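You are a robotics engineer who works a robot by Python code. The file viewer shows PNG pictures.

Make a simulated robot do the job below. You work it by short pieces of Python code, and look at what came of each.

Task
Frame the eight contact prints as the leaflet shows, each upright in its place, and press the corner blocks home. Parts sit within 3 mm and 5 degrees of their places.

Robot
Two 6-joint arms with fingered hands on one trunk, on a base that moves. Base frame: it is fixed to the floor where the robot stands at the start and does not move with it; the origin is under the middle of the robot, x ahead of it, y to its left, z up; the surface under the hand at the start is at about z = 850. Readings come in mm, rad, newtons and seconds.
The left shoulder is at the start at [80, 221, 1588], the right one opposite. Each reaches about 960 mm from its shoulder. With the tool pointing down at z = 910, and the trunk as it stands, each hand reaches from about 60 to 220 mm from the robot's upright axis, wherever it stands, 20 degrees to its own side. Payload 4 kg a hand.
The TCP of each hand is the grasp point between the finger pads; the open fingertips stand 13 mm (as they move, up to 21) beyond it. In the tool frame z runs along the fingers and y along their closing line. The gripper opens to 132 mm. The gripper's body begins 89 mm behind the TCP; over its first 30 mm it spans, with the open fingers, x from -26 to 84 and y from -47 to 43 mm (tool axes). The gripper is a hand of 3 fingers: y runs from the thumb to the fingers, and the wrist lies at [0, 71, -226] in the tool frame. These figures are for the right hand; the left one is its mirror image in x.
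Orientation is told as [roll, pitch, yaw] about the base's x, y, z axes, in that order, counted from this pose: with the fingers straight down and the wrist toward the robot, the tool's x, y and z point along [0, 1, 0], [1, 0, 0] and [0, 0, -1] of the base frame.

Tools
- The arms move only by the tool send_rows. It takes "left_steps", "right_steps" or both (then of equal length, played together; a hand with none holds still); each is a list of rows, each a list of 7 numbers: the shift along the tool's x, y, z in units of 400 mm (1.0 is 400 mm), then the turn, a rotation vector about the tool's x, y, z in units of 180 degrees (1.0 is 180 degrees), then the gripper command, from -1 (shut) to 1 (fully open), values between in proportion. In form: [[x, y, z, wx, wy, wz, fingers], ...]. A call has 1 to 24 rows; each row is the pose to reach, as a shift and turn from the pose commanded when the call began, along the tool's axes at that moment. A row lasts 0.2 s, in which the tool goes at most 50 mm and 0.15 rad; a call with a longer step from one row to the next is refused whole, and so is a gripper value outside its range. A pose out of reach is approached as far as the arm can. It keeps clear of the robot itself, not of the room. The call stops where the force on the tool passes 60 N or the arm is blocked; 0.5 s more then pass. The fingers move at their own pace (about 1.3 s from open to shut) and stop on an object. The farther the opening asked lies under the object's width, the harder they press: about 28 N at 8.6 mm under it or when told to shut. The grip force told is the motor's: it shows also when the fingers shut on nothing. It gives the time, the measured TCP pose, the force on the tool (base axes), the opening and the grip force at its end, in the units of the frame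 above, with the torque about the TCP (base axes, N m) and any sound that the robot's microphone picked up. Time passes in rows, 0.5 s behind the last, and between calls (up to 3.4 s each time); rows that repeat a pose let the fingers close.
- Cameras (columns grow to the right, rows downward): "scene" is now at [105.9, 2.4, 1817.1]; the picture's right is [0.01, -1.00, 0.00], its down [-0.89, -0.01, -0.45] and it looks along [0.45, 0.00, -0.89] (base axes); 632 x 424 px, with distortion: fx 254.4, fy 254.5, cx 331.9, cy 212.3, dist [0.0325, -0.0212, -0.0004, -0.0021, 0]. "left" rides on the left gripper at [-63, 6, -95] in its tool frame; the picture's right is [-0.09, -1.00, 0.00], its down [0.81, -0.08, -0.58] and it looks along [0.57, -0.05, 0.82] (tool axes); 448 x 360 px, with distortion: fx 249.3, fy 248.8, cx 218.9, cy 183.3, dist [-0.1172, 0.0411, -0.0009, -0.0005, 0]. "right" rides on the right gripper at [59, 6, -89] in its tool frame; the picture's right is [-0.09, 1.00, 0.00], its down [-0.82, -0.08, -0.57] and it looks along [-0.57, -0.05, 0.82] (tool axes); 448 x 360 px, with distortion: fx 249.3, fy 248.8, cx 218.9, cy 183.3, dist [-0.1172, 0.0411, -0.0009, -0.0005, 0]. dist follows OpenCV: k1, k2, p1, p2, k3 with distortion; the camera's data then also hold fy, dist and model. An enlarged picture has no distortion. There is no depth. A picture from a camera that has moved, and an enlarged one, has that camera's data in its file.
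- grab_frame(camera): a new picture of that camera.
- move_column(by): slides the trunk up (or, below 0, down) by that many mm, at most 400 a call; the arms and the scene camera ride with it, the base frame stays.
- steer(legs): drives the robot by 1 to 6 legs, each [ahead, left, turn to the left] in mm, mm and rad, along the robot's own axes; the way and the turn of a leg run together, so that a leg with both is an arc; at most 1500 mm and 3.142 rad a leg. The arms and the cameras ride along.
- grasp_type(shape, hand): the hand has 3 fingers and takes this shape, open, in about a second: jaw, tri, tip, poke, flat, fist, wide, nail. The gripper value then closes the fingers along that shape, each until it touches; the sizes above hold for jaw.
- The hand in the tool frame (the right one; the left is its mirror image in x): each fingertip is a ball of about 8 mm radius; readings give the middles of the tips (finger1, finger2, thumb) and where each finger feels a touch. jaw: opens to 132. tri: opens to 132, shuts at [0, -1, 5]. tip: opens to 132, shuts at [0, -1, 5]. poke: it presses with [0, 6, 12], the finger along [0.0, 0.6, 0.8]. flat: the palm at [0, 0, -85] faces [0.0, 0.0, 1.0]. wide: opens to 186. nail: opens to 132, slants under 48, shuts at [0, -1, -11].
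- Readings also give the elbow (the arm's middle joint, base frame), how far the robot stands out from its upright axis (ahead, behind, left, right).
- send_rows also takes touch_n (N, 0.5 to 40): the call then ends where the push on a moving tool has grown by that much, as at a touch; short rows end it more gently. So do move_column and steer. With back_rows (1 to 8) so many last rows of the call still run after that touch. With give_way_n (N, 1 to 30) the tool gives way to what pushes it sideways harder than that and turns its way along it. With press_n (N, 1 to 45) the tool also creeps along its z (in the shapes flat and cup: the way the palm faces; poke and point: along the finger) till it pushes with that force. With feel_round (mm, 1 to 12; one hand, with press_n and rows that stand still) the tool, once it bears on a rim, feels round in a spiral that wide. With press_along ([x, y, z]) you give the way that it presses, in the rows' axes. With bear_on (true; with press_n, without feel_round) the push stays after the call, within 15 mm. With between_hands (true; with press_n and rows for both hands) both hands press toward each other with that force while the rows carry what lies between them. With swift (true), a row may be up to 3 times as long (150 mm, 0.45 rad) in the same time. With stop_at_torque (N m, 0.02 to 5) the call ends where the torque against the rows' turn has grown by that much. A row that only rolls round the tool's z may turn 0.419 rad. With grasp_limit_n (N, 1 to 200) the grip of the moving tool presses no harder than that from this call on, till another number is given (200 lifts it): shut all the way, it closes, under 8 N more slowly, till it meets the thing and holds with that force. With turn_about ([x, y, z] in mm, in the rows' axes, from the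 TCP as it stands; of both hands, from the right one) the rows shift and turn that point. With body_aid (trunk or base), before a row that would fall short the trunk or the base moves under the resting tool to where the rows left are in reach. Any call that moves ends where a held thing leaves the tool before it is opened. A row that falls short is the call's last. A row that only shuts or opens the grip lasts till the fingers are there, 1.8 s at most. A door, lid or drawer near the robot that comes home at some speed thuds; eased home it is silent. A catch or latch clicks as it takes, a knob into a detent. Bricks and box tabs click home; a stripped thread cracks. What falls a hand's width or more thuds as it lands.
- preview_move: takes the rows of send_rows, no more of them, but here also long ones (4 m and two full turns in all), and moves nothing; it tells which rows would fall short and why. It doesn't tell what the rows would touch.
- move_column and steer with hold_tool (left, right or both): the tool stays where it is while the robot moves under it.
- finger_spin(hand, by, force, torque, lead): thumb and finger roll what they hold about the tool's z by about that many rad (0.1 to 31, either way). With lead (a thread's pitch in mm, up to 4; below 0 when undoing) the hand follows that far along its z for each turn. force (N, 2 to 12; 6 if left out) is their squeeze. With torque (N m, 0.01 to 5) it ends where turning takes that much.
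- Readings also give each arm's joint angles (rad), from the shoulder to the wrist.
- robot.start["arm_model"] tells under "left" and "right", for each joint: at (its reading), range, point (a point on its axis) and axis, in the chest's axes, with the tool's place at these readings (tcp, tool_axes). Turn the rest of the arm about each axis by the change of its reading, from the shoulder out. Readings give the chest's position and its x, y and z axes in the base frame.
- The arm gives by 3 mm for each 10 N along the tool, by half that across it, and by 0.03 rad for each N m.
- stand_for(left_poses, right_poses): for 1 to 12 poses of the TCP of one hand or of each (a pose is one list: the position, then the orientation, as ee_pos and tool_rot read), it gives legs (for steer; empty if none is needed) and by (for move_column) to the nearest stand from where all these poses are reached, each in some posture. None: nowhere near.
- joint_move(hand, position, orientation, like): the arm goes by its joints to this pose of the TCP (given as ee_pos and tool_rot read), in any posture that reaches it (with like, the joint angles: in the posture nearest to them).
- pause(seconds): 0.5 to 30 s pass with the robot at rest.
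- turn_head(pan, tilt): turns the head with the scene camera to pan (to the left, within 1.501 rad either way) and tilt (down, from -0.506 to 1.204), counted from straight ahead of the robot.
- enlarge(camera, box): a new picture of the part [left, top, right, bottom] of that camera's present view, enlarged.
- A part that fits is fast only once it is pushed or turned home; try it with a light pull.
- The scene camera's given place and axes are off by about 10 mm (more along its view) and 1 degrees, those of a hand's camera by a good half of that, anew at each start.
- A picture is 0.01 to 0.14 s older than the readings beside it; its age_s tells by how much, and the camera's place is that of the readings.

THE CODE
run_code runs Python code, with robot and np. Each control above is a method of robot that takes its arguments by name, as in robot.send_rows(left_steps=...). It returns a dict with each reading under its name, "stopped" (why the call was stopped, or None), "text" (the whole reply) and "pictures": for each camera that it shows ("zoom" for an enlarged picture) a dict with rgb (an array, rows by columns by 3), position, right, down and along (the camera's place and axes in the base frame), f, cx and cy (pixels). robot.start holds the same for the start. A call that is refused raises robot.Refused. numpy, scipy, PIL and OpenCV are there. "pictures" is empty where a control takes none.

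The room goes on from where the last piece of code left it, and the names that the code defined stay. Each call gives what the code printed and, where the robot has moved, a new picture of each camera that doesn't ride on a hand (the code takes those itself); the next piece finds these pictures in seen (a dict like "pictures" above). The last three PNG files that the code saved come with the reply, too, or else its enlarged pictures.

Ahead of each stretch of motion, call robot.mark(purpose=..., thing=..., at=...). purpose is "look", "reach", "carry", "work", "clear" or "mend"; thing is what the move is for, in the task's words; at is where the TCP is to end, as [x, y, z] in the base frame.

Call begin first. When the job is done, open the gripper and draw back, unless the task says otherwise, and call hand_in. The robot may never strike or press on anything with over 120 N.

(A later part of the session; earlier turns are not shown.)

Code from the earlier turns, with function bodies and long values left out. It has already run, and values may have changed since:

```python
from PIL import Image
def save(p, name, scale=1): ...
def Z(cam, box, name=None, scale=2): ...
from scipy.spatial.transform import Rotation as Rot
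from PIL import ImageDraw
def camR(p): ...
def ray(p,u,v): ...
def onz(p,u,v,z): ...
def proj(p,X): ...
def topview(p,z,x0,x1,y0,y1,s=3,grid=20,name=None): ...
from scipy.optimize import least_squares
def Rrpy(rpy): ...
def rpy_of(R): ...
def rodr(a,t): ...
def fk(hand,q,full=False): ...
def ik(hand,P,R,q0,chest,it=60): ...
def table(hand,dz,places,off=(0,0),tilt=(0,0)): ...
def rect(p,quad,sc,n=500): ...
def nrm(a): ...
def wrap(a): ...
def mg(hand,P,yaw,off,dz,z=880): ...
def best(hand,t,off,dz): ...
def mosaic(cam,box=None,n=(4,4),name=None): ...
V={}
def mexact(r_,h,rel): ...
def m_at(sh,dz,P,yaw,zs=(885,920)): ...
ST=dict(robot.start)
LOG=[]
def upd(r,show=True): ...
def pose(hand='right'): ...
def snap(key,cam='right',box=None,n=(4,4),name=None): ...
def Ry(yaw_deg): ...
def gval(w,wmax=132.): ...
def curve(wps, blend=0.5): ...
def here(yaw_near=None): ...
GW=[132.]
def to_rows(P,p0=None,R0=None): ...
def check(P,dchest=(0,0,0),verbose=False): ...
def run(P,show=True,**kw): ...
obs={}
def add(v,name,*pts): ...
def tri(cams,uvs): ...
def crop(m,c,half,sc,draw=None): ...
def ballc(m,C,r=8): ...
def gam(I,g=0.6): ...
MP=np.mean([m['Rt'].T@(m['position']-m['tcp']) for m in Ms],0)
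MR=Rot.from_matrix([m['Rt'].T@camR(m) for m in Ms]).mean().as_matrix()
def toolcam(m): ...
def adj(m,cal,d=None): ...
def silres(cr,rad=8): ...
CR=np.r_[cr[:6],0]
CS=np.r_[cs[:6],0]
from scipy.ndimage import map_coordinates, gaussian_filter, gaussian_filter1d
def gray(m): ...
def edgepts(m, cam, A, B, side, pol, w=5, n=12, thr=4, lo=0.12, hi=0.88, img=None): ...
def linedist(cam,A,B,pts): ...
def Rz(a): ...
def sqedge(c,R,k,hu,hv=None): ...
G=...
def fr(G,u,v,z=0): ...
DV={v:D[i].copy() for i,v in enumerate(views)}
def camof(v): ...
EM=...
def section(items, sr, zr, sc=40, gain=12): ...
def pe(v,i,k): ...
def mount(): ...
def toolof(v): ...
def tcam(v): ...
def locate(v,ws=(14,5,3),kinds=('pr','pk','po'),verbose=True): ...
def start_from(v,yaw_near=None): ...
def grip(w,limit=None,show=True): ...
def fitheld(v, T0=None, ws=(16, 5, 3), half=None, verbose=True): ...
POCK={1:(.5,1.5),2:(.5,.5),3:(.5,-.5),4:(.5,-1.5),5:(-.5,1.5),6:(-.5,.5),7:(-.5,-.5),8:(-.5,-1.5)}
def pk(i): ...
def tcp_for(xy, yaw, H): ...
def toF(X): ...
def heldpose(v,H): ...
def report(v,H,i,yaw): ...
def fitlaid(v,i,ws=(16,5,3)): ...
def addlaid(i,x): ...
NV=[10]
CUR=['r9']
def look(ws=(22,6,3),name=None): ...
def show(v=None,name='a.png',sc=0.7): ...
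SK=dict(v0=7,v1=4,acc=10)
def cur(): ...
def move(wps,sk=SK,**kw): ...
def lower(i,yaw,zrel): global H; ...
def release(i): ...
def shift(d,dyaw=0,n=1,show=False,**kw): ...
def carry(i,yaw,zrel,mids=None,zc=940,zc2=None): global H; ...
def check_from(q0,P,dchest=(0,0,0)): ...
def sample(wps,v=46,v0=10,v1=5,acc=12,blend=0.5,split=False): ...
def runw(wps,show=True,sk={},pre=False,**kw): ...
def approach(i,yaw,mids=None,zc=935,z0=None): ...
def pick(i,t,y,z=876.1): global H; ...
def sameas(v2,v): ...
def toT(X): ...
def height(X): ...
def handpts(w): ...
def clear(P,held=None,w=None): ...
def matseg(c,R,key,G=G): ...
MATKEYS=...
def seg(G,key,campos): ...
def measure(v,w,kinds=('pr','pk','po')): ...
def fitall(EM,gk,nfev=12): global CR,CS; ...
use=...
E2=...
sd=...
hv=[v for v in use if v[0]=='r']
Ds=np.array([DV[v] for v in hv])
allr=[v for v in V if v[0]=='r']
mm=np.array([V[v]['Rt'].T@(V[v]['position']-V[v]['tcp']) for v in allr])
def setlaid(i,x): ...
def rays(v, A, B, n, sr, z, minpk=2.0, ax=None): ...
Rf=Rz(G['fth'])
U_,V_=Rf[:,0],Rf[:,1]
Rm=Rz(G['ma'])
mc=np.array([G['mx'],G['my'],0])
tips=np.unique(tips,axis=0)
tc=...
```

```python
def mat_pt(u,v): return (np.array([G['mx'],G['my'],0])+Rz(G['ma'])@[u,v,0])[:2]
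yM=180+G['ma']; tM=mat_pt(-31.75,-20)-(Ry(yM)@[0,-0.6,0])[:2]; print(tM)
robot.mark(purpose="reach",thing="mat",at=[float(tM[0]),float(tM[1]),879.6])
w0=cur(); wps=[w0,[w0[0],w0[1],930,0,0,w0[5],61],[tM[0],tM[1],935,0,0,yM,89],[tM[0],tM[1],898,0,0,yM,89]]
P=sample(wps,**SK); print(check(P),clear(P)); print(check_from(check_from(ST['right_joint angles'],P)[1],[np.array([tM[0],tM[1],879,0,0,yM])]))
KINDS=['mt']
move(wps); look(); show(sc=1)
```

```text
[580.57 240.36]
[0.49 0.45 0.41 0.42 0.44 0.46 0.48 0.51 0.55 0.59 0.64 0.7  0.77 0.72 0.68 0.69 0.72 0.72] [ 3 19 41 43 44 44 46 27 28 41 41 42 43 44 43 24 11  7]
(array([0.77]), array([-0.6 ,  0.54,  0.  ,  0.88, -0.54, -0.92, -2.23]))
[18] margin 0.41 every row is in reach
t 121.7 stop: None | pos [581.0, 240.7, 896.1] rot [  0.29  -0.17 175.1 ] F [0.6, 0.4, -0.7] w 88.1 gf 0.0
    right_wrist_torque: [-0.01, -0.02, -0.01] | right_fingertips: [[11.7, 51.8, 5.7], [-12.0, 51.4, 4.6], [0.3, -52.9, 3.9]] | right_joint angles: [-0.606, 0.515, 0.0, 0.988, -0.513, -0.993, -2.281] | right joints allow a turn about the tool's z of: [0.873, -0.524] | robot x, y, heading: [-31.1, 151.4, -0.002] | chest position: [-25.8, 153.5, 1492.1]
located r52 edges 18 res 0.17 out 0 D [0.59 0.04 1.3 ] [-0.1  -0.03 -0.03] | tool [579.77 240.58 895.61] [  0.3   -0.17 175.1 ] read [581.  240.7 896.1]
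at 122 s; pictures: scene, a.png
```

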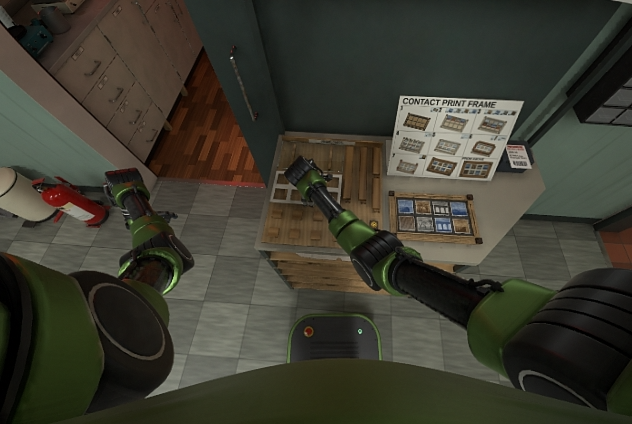

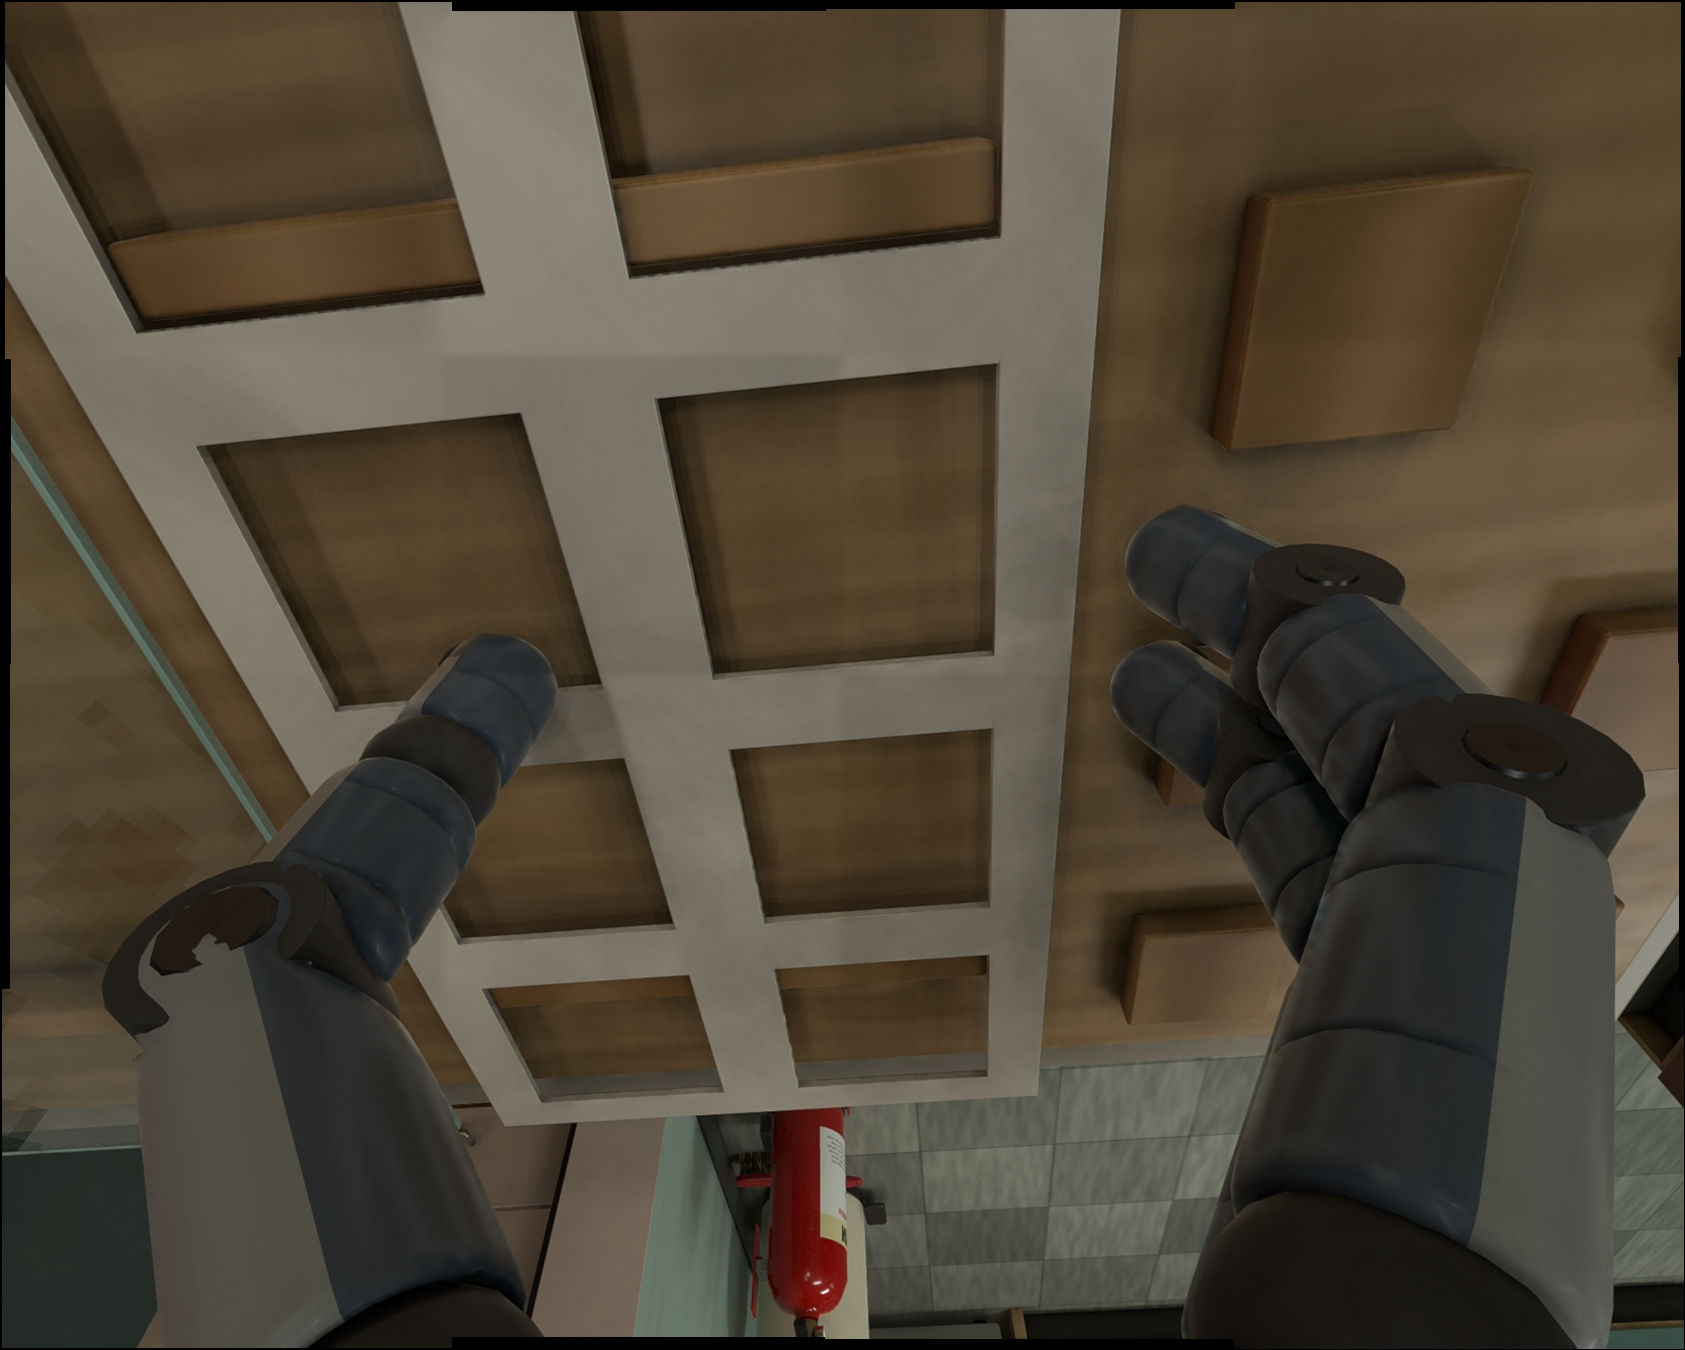

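```python
held_views={'r6':2.3,'r7':2.3,'r8':2.3,'r12':3.6,'r13':3.6,'r14':3.6,'r18':3.3,'r19':3.3,'r20':3.3,'r24':3,'r25':3.2,'r26':3.2,'r30':3.5,'r31':3.6,'r32':3.6,'r36':4.2,'r37':5.1,'r38':5.1,'r42':2.3,'r43':2.5,'r44':2.5,'r48':2.2,'r49':2.2,'r50':2.2}
rows=[]
for v,z in held_views.items():
    l=[l for l in LOG if 'right_touch' in l and np.allclose(l['right_ee_pos'],V[v]['tcp'])]
    if not l: continue
    x0=np.array([0,-.8,z,0,0.04 if z>5 else 0,0]); x=fitheld(v,x0,ws=(6,3,2),verbose=False); R=Rot.from_rotvec(x[3:]).as_matrix()
    tch=np.array(l[-1]['right_touch'],float)
    for k,p in enumerate(([12,28,0],[-12,28,0],[0,-28,0])): rows.append((k,(x[:3]+R@p)[2],tch[k,2]))
rows=np.array(rows)
for k in(0,1,2):
    a=rows[rows[:,0]==k]; a=a[np.argsort(a[:,1])]; print(k,[(round(float(p),1),round(float(q),1)) for _,p,q in a])
cz=np.array([5.15,5.15,3.9])[rows[:,0].astype(int)]
for off in np.arange(0,2.1,0.25): print(off,round(np.sqrt(np.mean((np.maximum(cz,rows[:,1]+off)-rows[:,2])**2)),3),end=' | ')
print(tri([camof(v) for v in obs['spot']],list(obs['spot'].values())))
```

```text
0 [(2.2, 4.8), (2.2, 5.1), (2.3, 4.4), (2.3, 5.3), (2.3, 4.4), (2.4, 5.1), (2.4, 5.3), (2.7, 6.1), (2.8, 4.8), (2.9, 5.8), (3.0, 4.6), (3.0, 5.0), (3.4, 5.0), (3.4, 4.6), (3.5, 5.5), (3.5, 4.7), (3.5, 4.3), (3.7, 4.5), (3.8, 5.2), (3.8, 5.2), (3.8, 6.0), (4.1, 5.3), (4.3, 5.6), (4.7, 6.0)]
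1 [(2.2, 5.6), (2.2, 4.3), (2.2, 4.8), (2.2, 5.7), (2.3, 5.0), (2.4, 4.7), (2.4, 6.1), (2.7, 5.1), (2.7, 5.5), (2.9, 5.3), (3.0, 5.5), (3.0, 4.8), (3.4, 5.0), (3.4, 4.8), (3.4, 4.6), (3.5, 4.1), (3.5, 4.8), (3.6, 4.5), (3.6, 4.6), (3.7, 5.3), (3.8, 4.9), (4.2, 6.1), (4.7, 7.2), (5.3, 6.4)]
2 [(1.9, 3.3), (2.3, 4.1), (2.3, 3.6), (2.4, 4.0), (2.6, 3.9), (2.6, 3.8), (2.6, 4.1), (2.6, 3.7), (2.7, 4.8), (2.9, 3.3), (3.1, 4.1), (3.2, 5.2), (3.2, 4.4), (3.5, 5.6), (3.5, 5.0), (3.5, 4.9), (3.6, 5.5), (3.9, 4.5), (3.9, 5.6), (4.0, 5.1), (4.0, 4.7), (4.4, 5.8), (5.3, 6.9), (5.5, 6.6)]
0.0 0.748 | 0.25 0.709 | 0.5 0.659 | 0.75 0.595 | 1.0 0.535 | 1.25 0.499 | 1.5 0.495 | 1.75 0.561 | 2.0 0.693 | [ 610.14 -210.03  851.59]
at 122 s; pictures: none, as the robot has not moved
```

```python
ZOFF=1.25; zM=G['mz']-0.9+4.55-ZOFF; print(zM)
r=runw([cur(),[tM[0],tM[1],zM,0,0,yM,89]],sk=dict(v=8,v0=5,v1=1,acc=3),touch_n=3)
look(); p,R=toolof(CUR[0]); print(p-[tM[0],tM[1],zM]); 
for t_ in([12,50,5.15-ZOFF],[-12,50,5.15-ZOFF],[0,-51,3.9-ZOFF]): print('tip over mat middle',round((p+R@t_)[2]-(G['mz']-0.9),2))
show(sc=1)
```

```text
878.4342552819853
t 123.1 stop: None | pos [581.4, 240.9, 879.5] rot [ -0.17   0.29 175.15] F [-0.4, -0.2, -0.1] w 88.1 gf 0.0
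    right_wrist_torque: [0.0, -0.02, -0.04] | right_fingertips: [[11.7, 51.8, 5.7], [-12.0, 51.4, 4.6], [0.3, -52.9, 3.9]] | right_joint angles: [-0.602, 0.52, 0.0, 0.925, -0.534, -0.935, -2.243] | right joints allow a turn about the tool's z of: [0.698, -0.524] | robot x, y, heading: [-31.1, 151.4, -0.002] | chest position: [-25.8, 153.4, 1492.1]
located r53 edges 17 res 0.14 out 0 D [1.58 0.52 0.69] [-0.05 -0.06  0.03] | tool [580.32 239.76 878.46] [ -0.1    0.21 175.08] read [581.4 240.9 879.5]
[-0.25 -0.61  0.03]
tip over mat middle -0.78
tip over mat middle -0.74
tip over mat middle 0.87
at 123 s; pictures: scene, a.png
```

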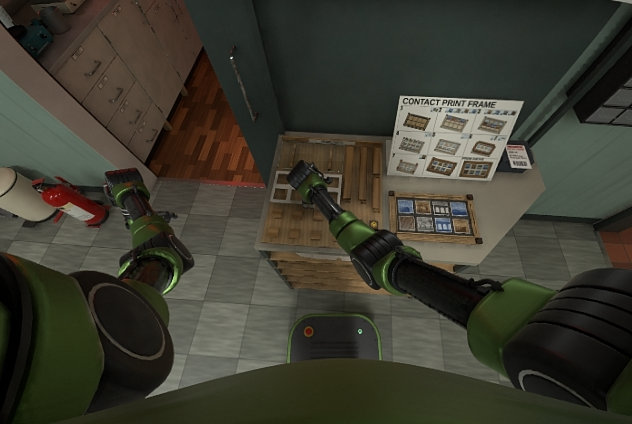

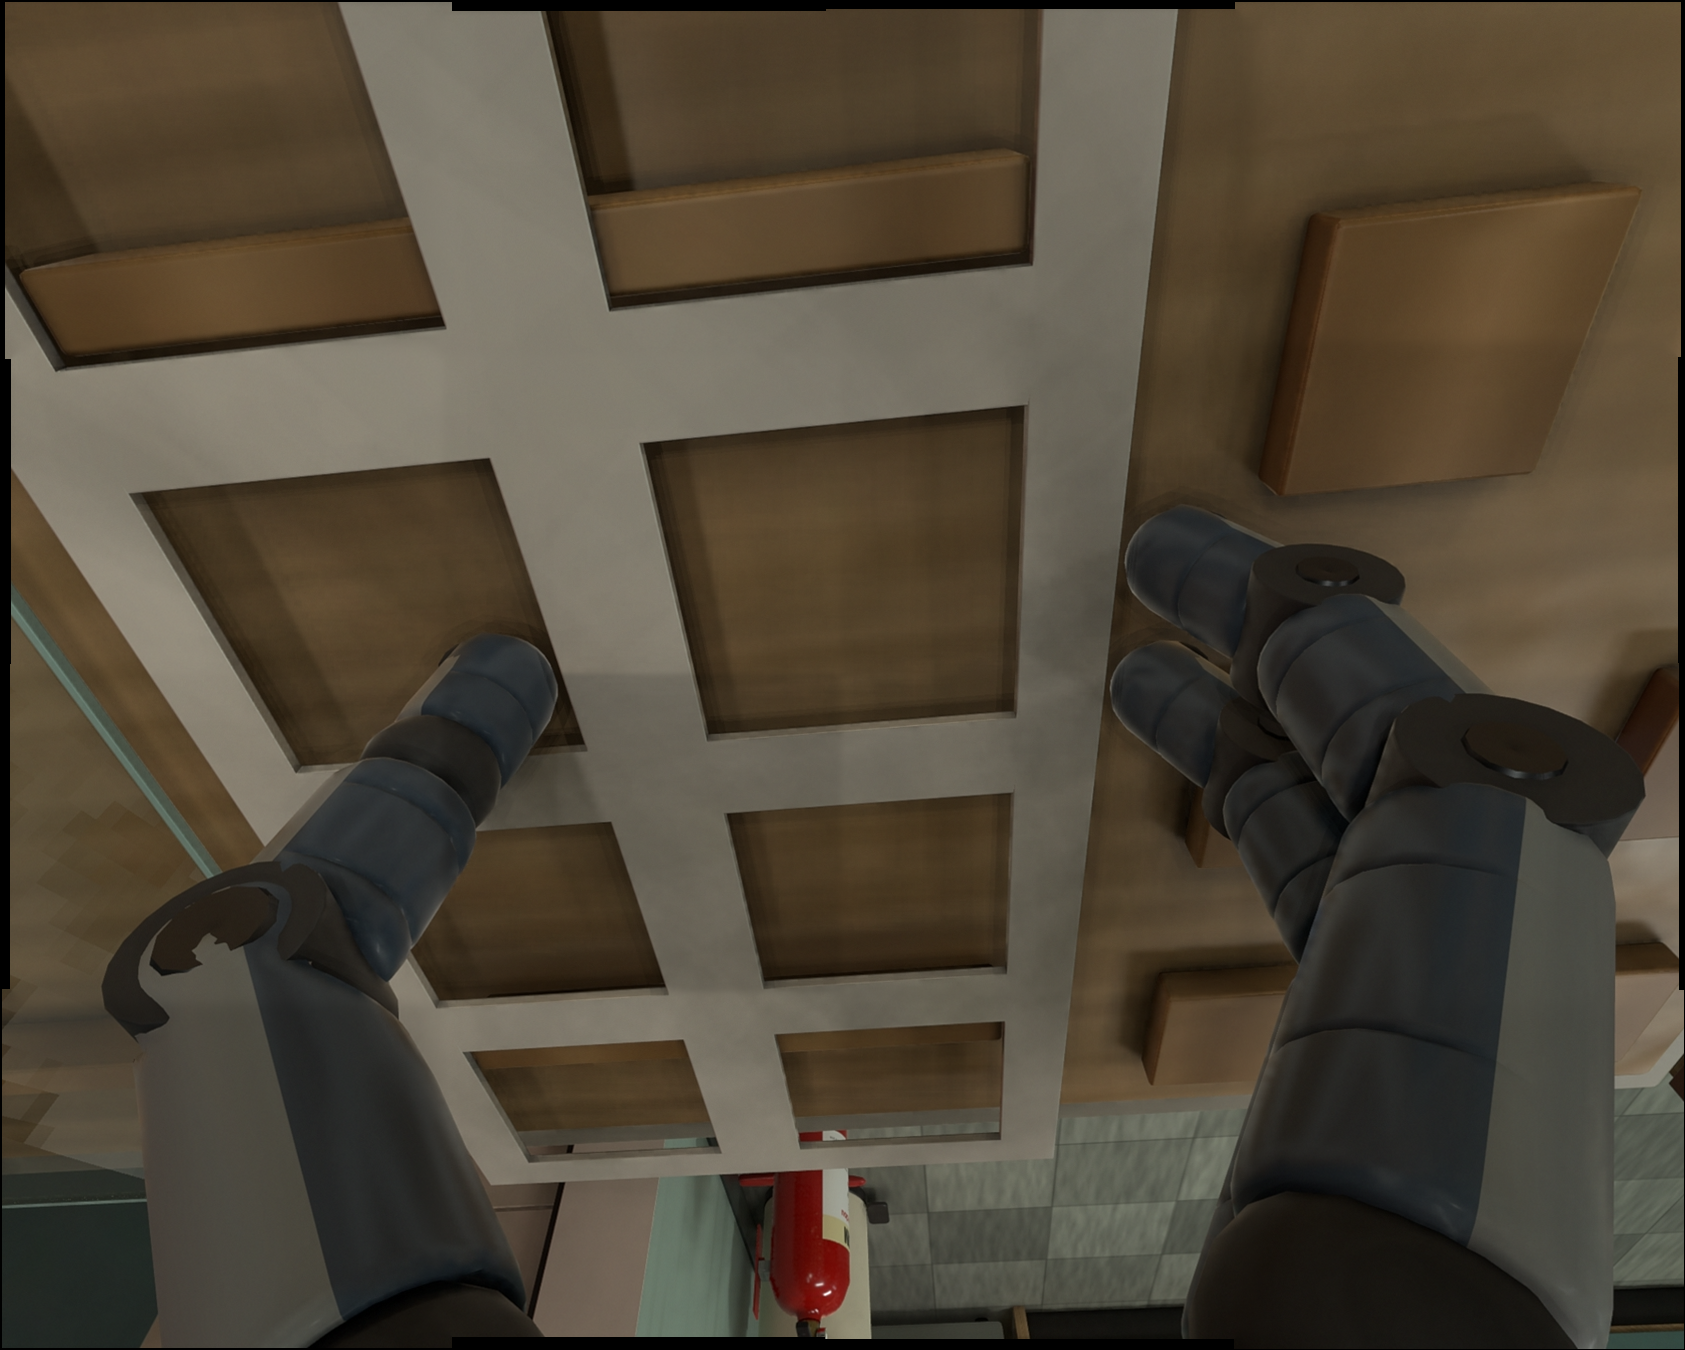

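```python
r=upd(robot.send_rows(right_steps=[[0,0,0.3/400,0,0,0,gval(89)],[0,0,0.3/400,0,0,0,-1]],grasp_limit_n=6)); GW[0]=0
vprev=CUR[0]; v='r%d'%NV[0]; NV[0]+=1; snap(v); CUR[0]=v; sameas(v,vprev)
def fitmat(v,x0,ws=(14,5,3),cam=None,verbose=True):
    # x: middle of the top face and rotation vector, in the camera's frame of reference (tool frame by default)
    cam=cam or tcam(v); x=np.array(x0,float)
    for w in ws:
        R=Rot.from_rotvec(x[3:]).as_matrix(); em=[]
        for key in MATKEYS:
            A,B,n,pol=matseg(x[:3],R,key); dd=cam['position']-A
            if dd@n>0.02*abs(dd@R[:,2]): continue
            pts=edgepts(V[v],cam,A,B,n,pol,w=w,thr=4)
            if len(pts): em.append((key,np.array([pts[:len(pts)//2].mean(0),pts[len(pts)//2:].mean(0)])))
        def res(y,raw=False):
            R=Rot.from_rotvec(y[3:]).as_matrix(); o=np.concatenate([linedist(cam,*matseg(y[:3],R,k)[:2],p) for k,p in em])
            if raw: return o
            o=o/max(0.4,w/4); return np.sign(o)*np.sqrt(2*np.log1p(o**2/2))
        x=least_squares(res,x,x_scale='jac').x
    o=res(x,True)
    if verbose: print('mat fit: edges',len(em),'res',round(1.48*np.median(abs(o)),2),'out',int((abs(o)>1.5).sum()))
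    return x
def inhand(x,p,R): return np.r_[R.T@(x[:3]-p),Rot.from_matrix(R.T@Rot.from_rotvec(x[3:]).as_matrix()).as_rotvec()]
def inworld(h,p,R): return p+R@h[:3],R@Rot.from_rotvec(h[3:]).as_matrix()
def desc(c,R): return 'at %s tilt %s yaw %.2f'%(np.round(c,2),np.round(Rot.from_matrix(R).as_euler('xyz',degrees=True)[:2],2),Rot.from_matrix(R).as_euler('xyz',degrees=True)[2])
p,R=toolof(v); HM0=inhand(np.r_[G['mx'],G['my'],G['mz'],0,0,np.radians(G['ma'])],p,R)
HM=fitmat(v,HM0); print(HM0[:3],HM[:3],desc(*inworld(HM,p,R)))
show(sc=0.7)
```

```text
t 124.3 stop: None | pos [581.7, 241.1, 879.3] rot [ -0.17   0.17 175.15] F [0.3, -0.8, 0.9] w 78.2 gf 6.4
    right_wrist_torque: [-0.01, 0.05, -0.01] | right_fingertips: [[12.1, 47.9, 4.8], [-12.7, 47.6, 5.5], [-0.5, -49.0, 3.8]] | right_touch: [[12.0, 42.3, 5.1], [-11.7, 41.8, 4.9], [-0.5, -42.2, 3.5]] | right_joint angles: [-0.602, 0.522, 0.0, 0.923, -0.534, -0.934, -2.243] | right joints allow a turn about the tool's z of: [0.698, -0.524] | robot x, y, heading: [-31.1, 151.4, -0.002] | chest position: [-25.7, 153.5, 1492.1]
mat fit: edges 17 res 0.18 out 0
[-20.65 -32.52   2.59] [-20.49 -32.57   2.11] at [614.54 257.39 876.51] tilt [-0.22  0.  ] yaw -4.85
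at 124 s; pictures: scene, a.png
```

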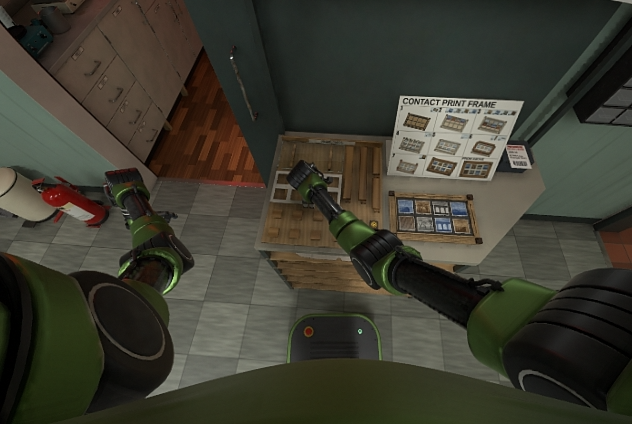

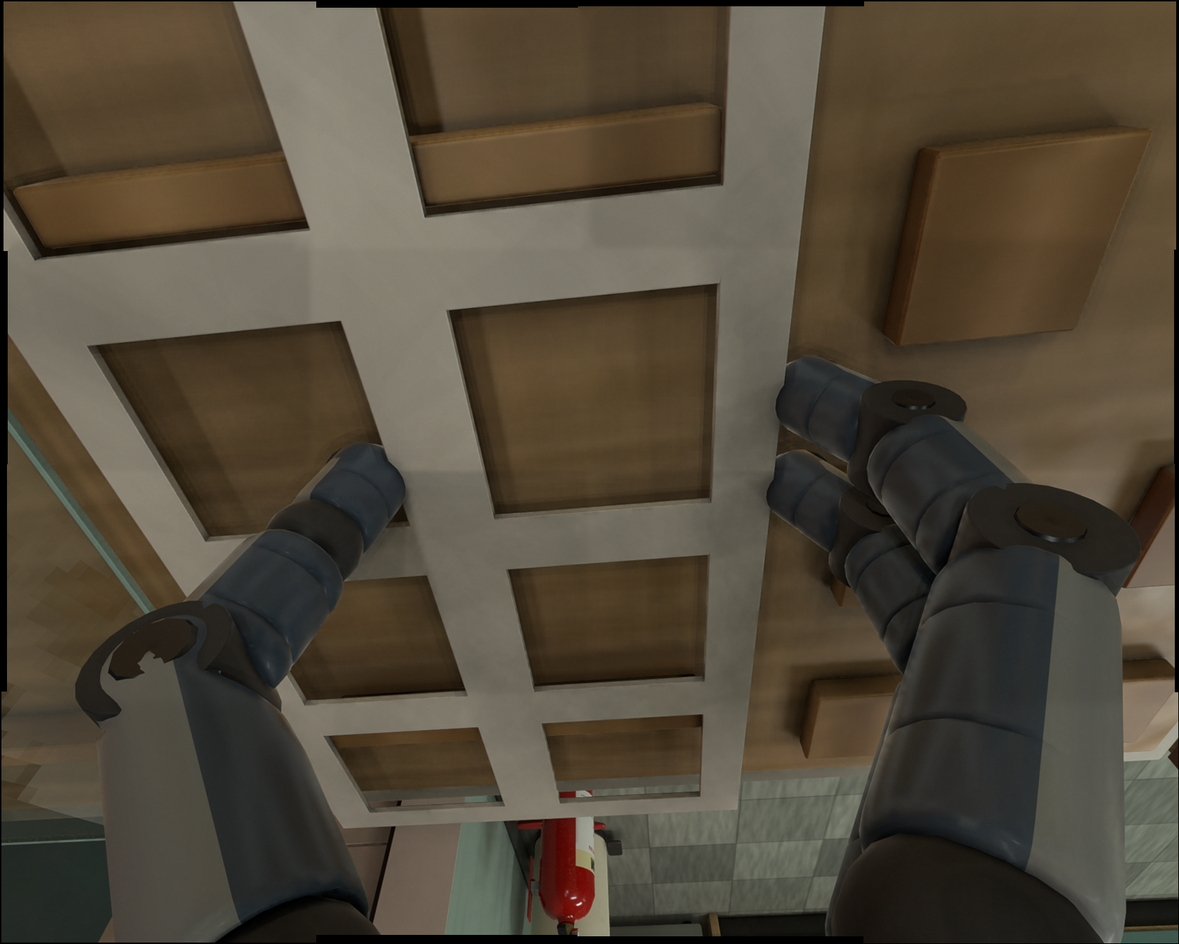

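```python
robot.mark(purpose="carry",thing="mat",at=[459.4,-237.5,887])
w0=cur(); w1=w0.copy(); w1[2]+=30
runw([w0,w1],sk=dict(v=10,v0=3,v1=3,acc=3))
def lookraw():
    v='r%d'%NV[0]; NV[0]+=1; snap(v); CUR[0]=v; DV[v]=np.zeros(6); return v
v=lookraw(); HM=fitmat(v,HM); print(HM[:3],desc(*inworld(HM,*toolof(v)))); show()
c=camof('s0'); print('foot',onz(c,*proj(V['s0'],[onz(robot.start['pictures']['scene'],335,305,0)])[0],0))
S=mosaic('scene',[255,235,455,375],(2,2),name='b.png'); cS=adj(S,CS)
```

```text
t 125.9 stop: None | pos [582.1, 239.5, 908.1] rot [ -0.17   0.29 175.15] F [0.2, 0.1, -1.1] w 78.2 gf 6.2
    right_wrist_torque: [-0.02, -0.03, 0.04] | right_fingertips: [[12.1, 47.9, 4.8], [-12.7, 47.6, 5.5], [-0.5, -49.0, 3.8]] | right_touch: [[11.0, 42.5, 4.3], [-12.1, 41.5, 5.0], [-0.6, -42.5, 3.8]] | right_joint angles: [-0.602, 0.503, 0.0, 1.042, -0.501, -1.019, -2.302] | right joints allow a turn about the tool's z of: [1.047, -0.524] | robot x, y, heading: [-31.1, 151.4, -0.002] | chest position: [-25.7, 153.5, 1492.1]
mat fit: edges 18 res 0.21 out 1
[-20.49 -32.57   2.8 ] at [615.77 257.6  905.96] tilt [-1.97 -0.05] yaw -4.83
foot [326.44  -7.26   0.  ]
at 126 s; pictures: scene, a.png, b.png
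```

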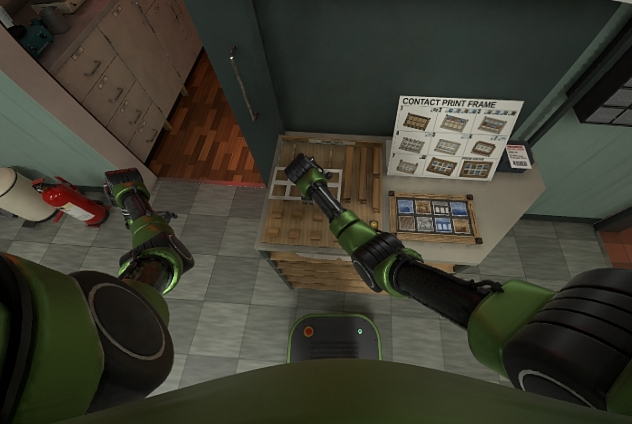

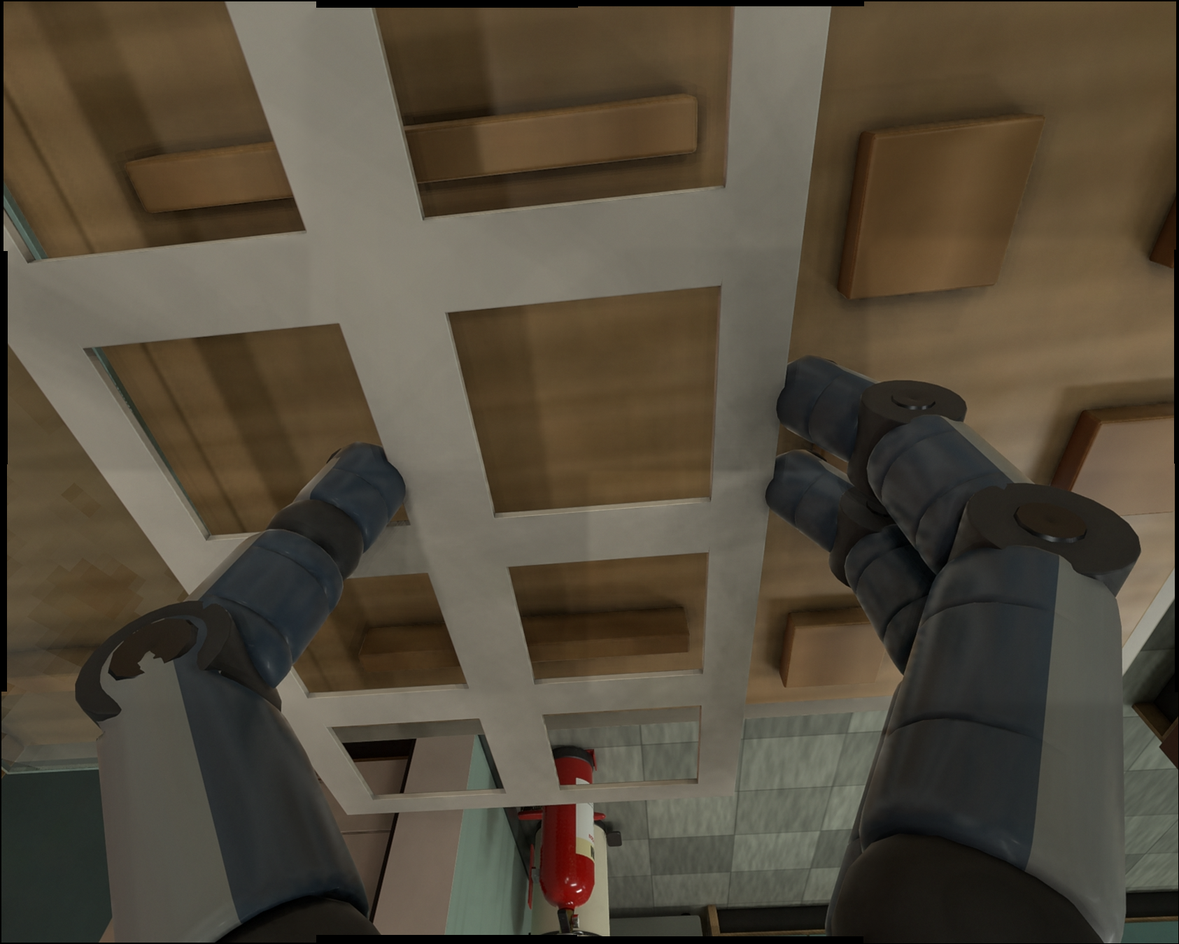

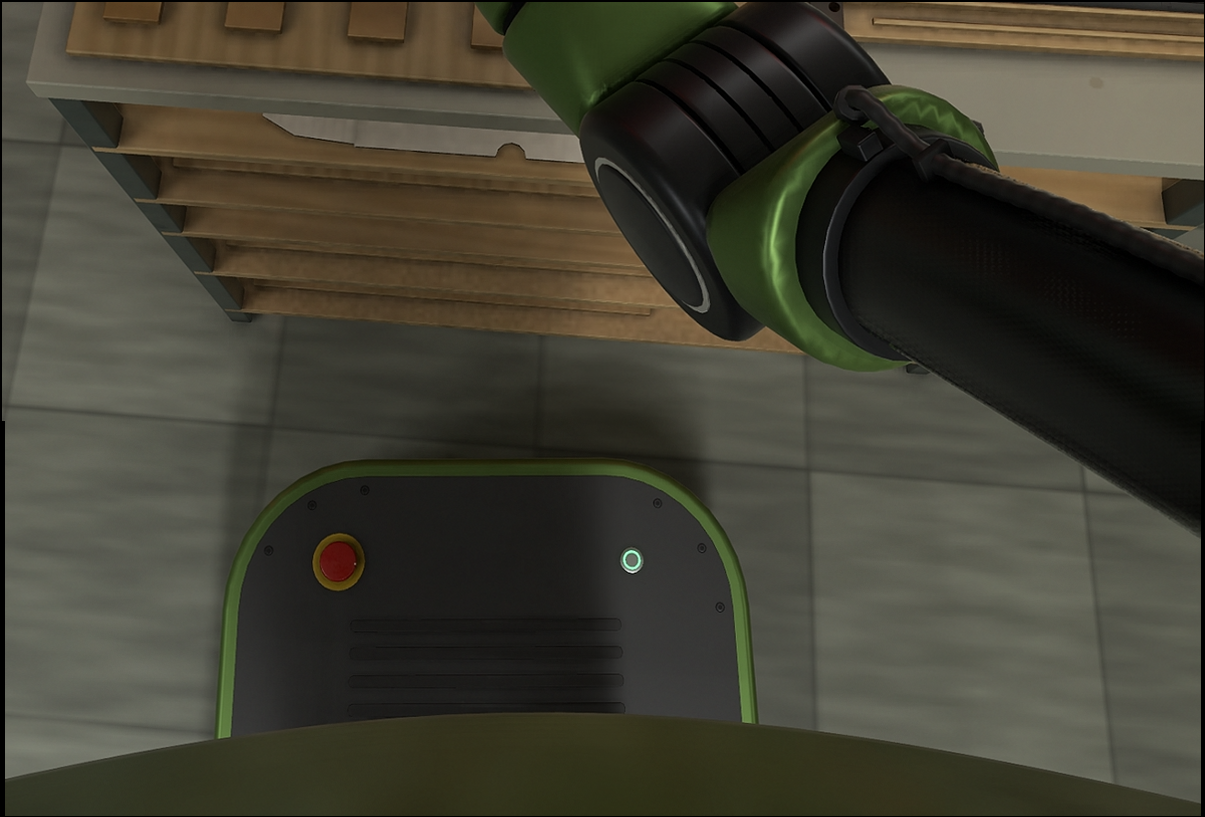

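```python
print('leg foot',onz(cS,232,321,0),'shelf',onz(cS,540,334,60),'base front',[onz(cS,490,459,z) for z in(200,280,350)],'base side',[onz(cS,216,730,z) for z in(200,280,350)])
def tool_for(c,R,h):   # tool pose that puts the held thing at c,R
    Rt=R@Rot.from_rotvec(h[3:]).as_matrix().T; return np.array(c)-Rt@h[:3],Rt
def wp(p,R,w,near):
    e=np.degrees(rpy_of(R)); e[2]=near+wrap(e[2]-near); return np.r_[p,e,w]
pT,RT=tool_for(fr(G,0,0,925),Rz(G['fth']),HM); print(wp(pT,RT,0,176))
for drv in ([20,-230],[20,-250],[31,-236]):
    pre=wp(pT-np.r_[drv,0],RT,0,176); w0=cur()
    wps=[w0,np.r_[w0[:2],930,w0[3:]],pre]; P=sample(wps,v=36,v0=6,v1=4,acc=7); print(drv,len(P),check(P))
    low=pre.copy(); low[2]=886; print(check_from(check_from(ST['right_joint angles'],P)[1],[low]))
```

```text
leg foot [387.71 435.8    0.  ] shelf [360.79  84.01  60.  ] base front [array([218.24, 142.19, 200.  ]), array([210.52, 142.98, 280.  ]), array([203.76, 143.67, 350.  ])] base side [array([-10.13, 393.23, 200.  ]), array([ -5.92, 380.91, 280.  ]), array([ -2.24, 370.13, 350.  ])]
[ 458.36 -238.77  926.91   -2.14    0.2   176.07    0.  ]
[20, -230] 14 [0.69 0.67 0.63 0.59 0.54 0.49 0.44 0.39 0.33 0.27 0.22 0.18 0.15 0.14]
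(array([0.16]), array([-0.18, -0.16,  0.  ,  1.83, -0.16, -0.98, -2.84]))
[20, -250] 13 [0.69 0.67 0.63 0.59 0.54 0.49 0.43 0.38 0.32 0.28 0.24 0.21 0.21]
(array([0.23]), array([-0.24, -0.15,  0.  ,  1.82, -0.2 , -0.99, -2.77]))
[31, -236] 14 [0.69 0.67 0.63 0.59 0.55 0.5  0.45 0.4  0.34 0.29 0.24 0.2  0.18 0.17]
(array([0.19]), array([-0.2 , -0.19,  0.  ,  1.85, -0.18, -0.98, -2.81]))
at 126 s; pictures: none, as the robot has not moved
```

```python
drv=[31,-236]; pre=wp(pT-np.r_[drv,0],RT,0,176); w0=cur()
move([w0,np.r_[w0[:2],930,w0[3:]],pre],sk=dict(v=36,v0=6,v1=4,acc=7))
v=lookraw(); HM=fitmat(v,HM); print(HM[:3],np.degrees(HM[3:]),desc(*inworld(HM,*toolof(v))))
c,Rm_=inworld(HM,*toolof(v)); assert abs(Rot.from_matrix(Rm_).as_euler('xyz',degrees=True)[0])<5
r=upd(robot.steer(legs=[[drv[0],drv[1],0]]))
v=lookraw(); HM=fitmat(v,HM); print(HM[:3],desc(*inworld(HM,*toolof(v)))); show(sc=1)
```

```text
[14] margin 0.17 every row is in reach
t 129.0 stop: None | pos [428.7, -2.8, 928.2] rot [ -2.01  -0.29 175.78] F [0.2, -0.1, 0.3] w 78.2 gf 6.1
    right_wrist_torque: [0.0, 0.05, 0.02] | right_fingertips: [[12.1, 47.9, 4.8], [-12.7, 47.6, 5.5], [-0.5, -49.0, 3.8]] | right_touch: [[11.0, 41.7, 4.5], [-12.0, 42.1, 5.2], [-0.1, -42.1, 3.9]] | right_joint angles: [-0.206, -0.183, 0.0, 1.97, -0.169, -1.11, -2.829] | right joints allow a turn about the tool's z of: [1.571, 0.0] | robot x, y, heading: [-31.1, 151.5, -0.002] | chest position: [-26.3, 152.2, 1491.1]
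mat fit: edges 18 res 0.21 out 0
[-20.45 -32.61   2.86] [ 126.03 -126.15   -2.17] at [460.85  15.12 924.01] tilt [-0.16  0.43] yaw -4.15
t 131.7 stop: None | pos [458.0, -238.5, 927.0] rot [ -2.18   0.   176.24] F [0.4, 0.1, 0.3] w 78.2 gf 5.8
    right_wrist_torque: [-0.02, -0.03, 0.0] | right_fingertips: [[12.1, 47.9, 4.8], [-12.7, 47.6, 5.5], [-0.5, -49.0, 3.8]] | right_touch: [[12.7, 41.3, 5.3], [-11.3, 41.7, 5.8], [-0.9, -42.4, 3.4]] | right_joint angles: [-0.202, -0.187, 0.0, 1.976, -0.161, -1.105, -2.836] | robot x, y, heading: [1.9, -86.0, 0.0] | chest position: [3.3, -83.9, 1491.4]
mat fit: edges 18 res 0.27 out 0
[-20.49 -32.61   2.91] at [ 491.63 -219.9   925.85] tilt [0.2  0.17] yaw -3.74
at 132 s; pictures: scene, a.png
```

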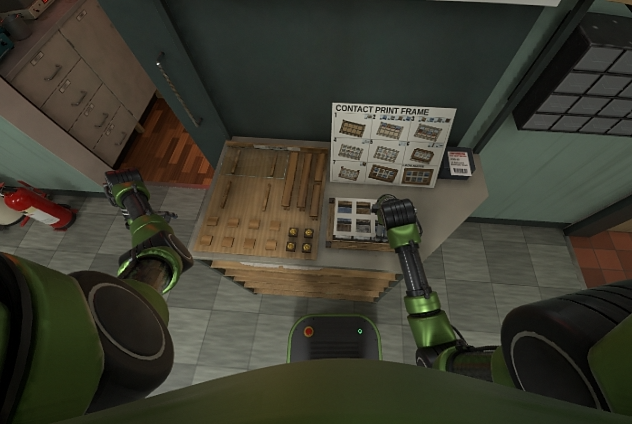

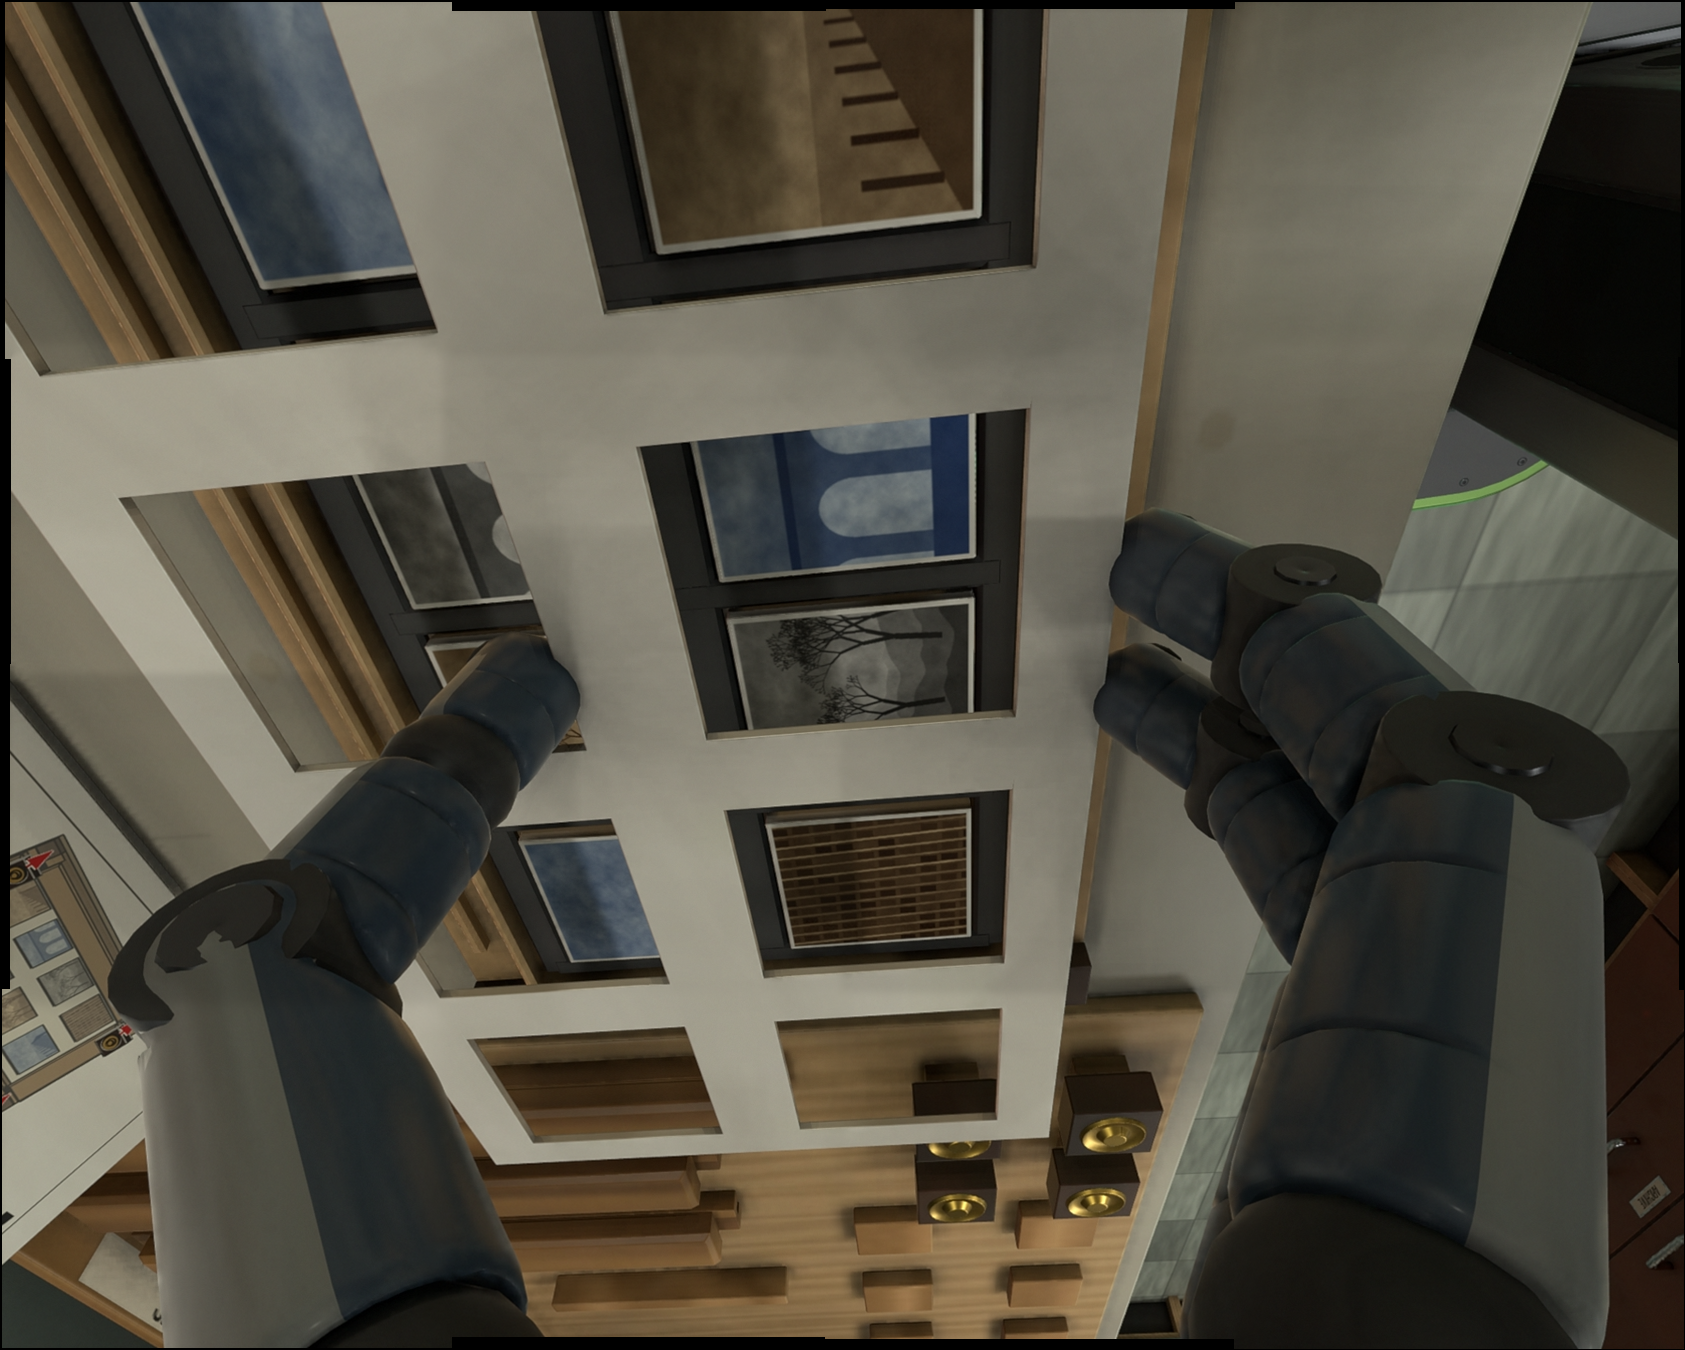

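```python
OCC=[None]
def edgepts(m,cam,A,B,side,pol,w=5,n=12,thr=4,lo=0.12,hi=0.88,img=None):
    g=gray(m) if img is None else img; t=np.linspace(lo,hi,n if OCC[0] is None else 2*n); X=A+np.outer(t,B-A)
    if ((X-cam['position'])@cam['along']).min()<20: return np.zeros((0,2))
    uv=proj(cam,X); d=uv[-1]-uv[0]; d/=np.linalg.norm(d); nn=np.array([-d[1],d[0]])
    if (proj(cam,X[len(X)//2]+side)[0]-uv[len(X)//2])@nn<0: nn=-nn
    vis=np.ones(len(X),bool) if OCC[0] is None else OCC[0](cam,X)
    s=np.arange(-w-1,w+1.01,0.25); out=[]
    for p in uv[vis]:
        if not(w+14<p[0]<g.shape[1]-w-14 and w+14<p[1]<g.shape[0]-w-14): continue
        pr=0
        for o in(-2,-1,0,1,2):
            q=p+o*d+np.outer(s,nn); pr=pr+map_coordinates(g,[q[:,1],q[:,0]],order=1)/5
        gr=gaussian_filter1d(pr,2,order=1)*4; gr=gr*pol if pol else np.abs(gr); k=np.argmax(gr[4:-4])+4
        if gr[k]<thr or k<=4 or k>=len(s)-5: continue
        den=gr[k-1]-2*gr[k]+gr[k+1]; off=0.5*(gr[k-1]-gr[k+1])/den if den<0 else 0
        out.append(p+(s[k]+off*0.25)*nn)
    out=np.array(out).reshape(-1,2)
    if len(out)>=4:
        a=(out-uv[0])@d; b=(out-uv[0])@nn; bestm=None
        for i in range(len(out)):
            for j in range(i+2,len(out)):
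                sl=(b[j]-b[i])/(a[j]-a[i]); mk=np.abs(b-b[i]-sl*(a-a[i]))<0.6
                if abs(sl)<0.06 and(bestm is None or mk.sum()>bestm.sum()): bestm=mk
        return out[bestm] if bestm is not None and bestm.sum()>=4 else np.zeros((0,2))
    return np.zeros((0,2))
def matocc(h,mg=1.2):
    mp,mr=mount()
    def f(cam,X):
        R=camR(cam)@mr.T; c,Rm=inworld(h,cam['position']-R@mp,R); o=Rm.T@(cam['position']-c); D=(X-cam['position'])@Rm; ok=np.ones(len(X),bool)
        for dz in(0,-1.8):
            Q=o+D*((dz-o[2])/D[:,2])[:,None]; u,v=np.abs(Q[:,0]),np.abs(Q[:,1])
            ok&=(u>G['mu']+mg)|(v>G['mv']+mg)|((abs(u-35)<25-mg)&((abs(v-33)<25-mg)|(abs(v-99)<25-mg)))
        return ok
    return f
def overlay(v,name='a.png',extra=[]):
    I=Image.fromarray(V[v]['rgb']); d=ImageDraw.Draw(I)
    for k,pts in EM.get(v,[]):
        for p in pts: d.ellipse([p[0]-1.5,p[1]-1.5,p[0]+1.5,p[1]+1.5],fill=(255,0,0))
    for A,B in extra: d.line([tuple(a) for a in proj(camof(v),[A,B])],fill=(0,255,0))
    I.save(name)
def matlook(new=True):
    global HM
    v=lookraw() if new else CUR[0]; HM=fitmat(v,HM,ws=(8,4,3)); OCC[0]=matocc(HM)
    try: locate(v,ws=(12,5,3),kinds=['ld','po'])
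    finally: OCC[0]=None
    c,R=inworld(HM,*toolof(v)); e=Rot.from_matrix(Rz(G['fth']).T@R).as_euler('xyz',degrees=True); print('MAT vs frame: off',toF(c)[:2],'top z',round(c[2],1),'tilt',e[:2],'yaw',round(e[2],2)); return toF(c)[:2],e
matlook(False)
# lowest height: the nails of the two fingers 1 mm over the fence
pT,RT=tool_for(fr(G,0,0,884.6),Rz(G['fth']),HM); print('nails z',[(pT+RT@[a,52,15.3-ZOFF])[2].round(1) for a in(12,-12)])
w1=wp(pT,RT,0,176); w1[2]+=4
runw([cur(),w1],sk=dict(v=12,v0=5,v1=1,acc=3)); matlook(); overlay(CUR[0])
```

```text
mat fit: edges 18 res 0.27 out 0
located r57 edges 21 res 0.14 out 0 D [-0.5  -0.25 -0.34] [-0.12  0.02 -0.01] | tool [ 457.2  -238.76  927.39] [ -2.25   0.02 176.2 ] read [ 458.  -238.5  927. ]
MAT vs frame: off [-1.18  0.02] top z 925.3 tilt [0.09 0.18] yaw 0.12
nails z [np.float64(871.9), np.float64(872.8)]
t 133.4 stop: None | pos [458.5, -240.2, 891.4] rot [ -2.23   0.   176.18] F [0.0, 0.5, -0.1] w 78.2 gf 6.5
    right_wrist_torque: [-0.06, 0.04, -0.02] | right_fingertips: [[12.1, 47.9, 4.8], [-12.7, 47.6, 5.5], [-0.5, -49.0, 3.8]] | right_touch: [[11.2, 41.7, 5.2], [-11.9, 42.1, 5.0], [-0.1, -41.6, 4.1]] | right_joint angles: [-0.202, -0.19, 0.0, 1.871, -0.169, -0.998, -2.817] | right joints allow a turn about the tool's z of: [1.745, 0.0] | robot x, y, heading: [1.9, -86.1, 0.0] | chest position: [3.9, -83.9, 1492.2]
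mat fit: edges 18 res 0.18 out 0
located r58 edges 22 res 0.13 out 0 D [-1.19  0.13 -0.17] [-0.11 -0.02  0.01] | tool [ 458.28 -239.46  890.86] [ -2.25   0.   176.2 ] read [ 458.5 -240.2  891.4]
MAT vs frame: off [-0.03 -0.64] top z 888.8 tilt [-0.04  0.22] yaw 0.12
at 133 s; pictures: scene, a.png
```

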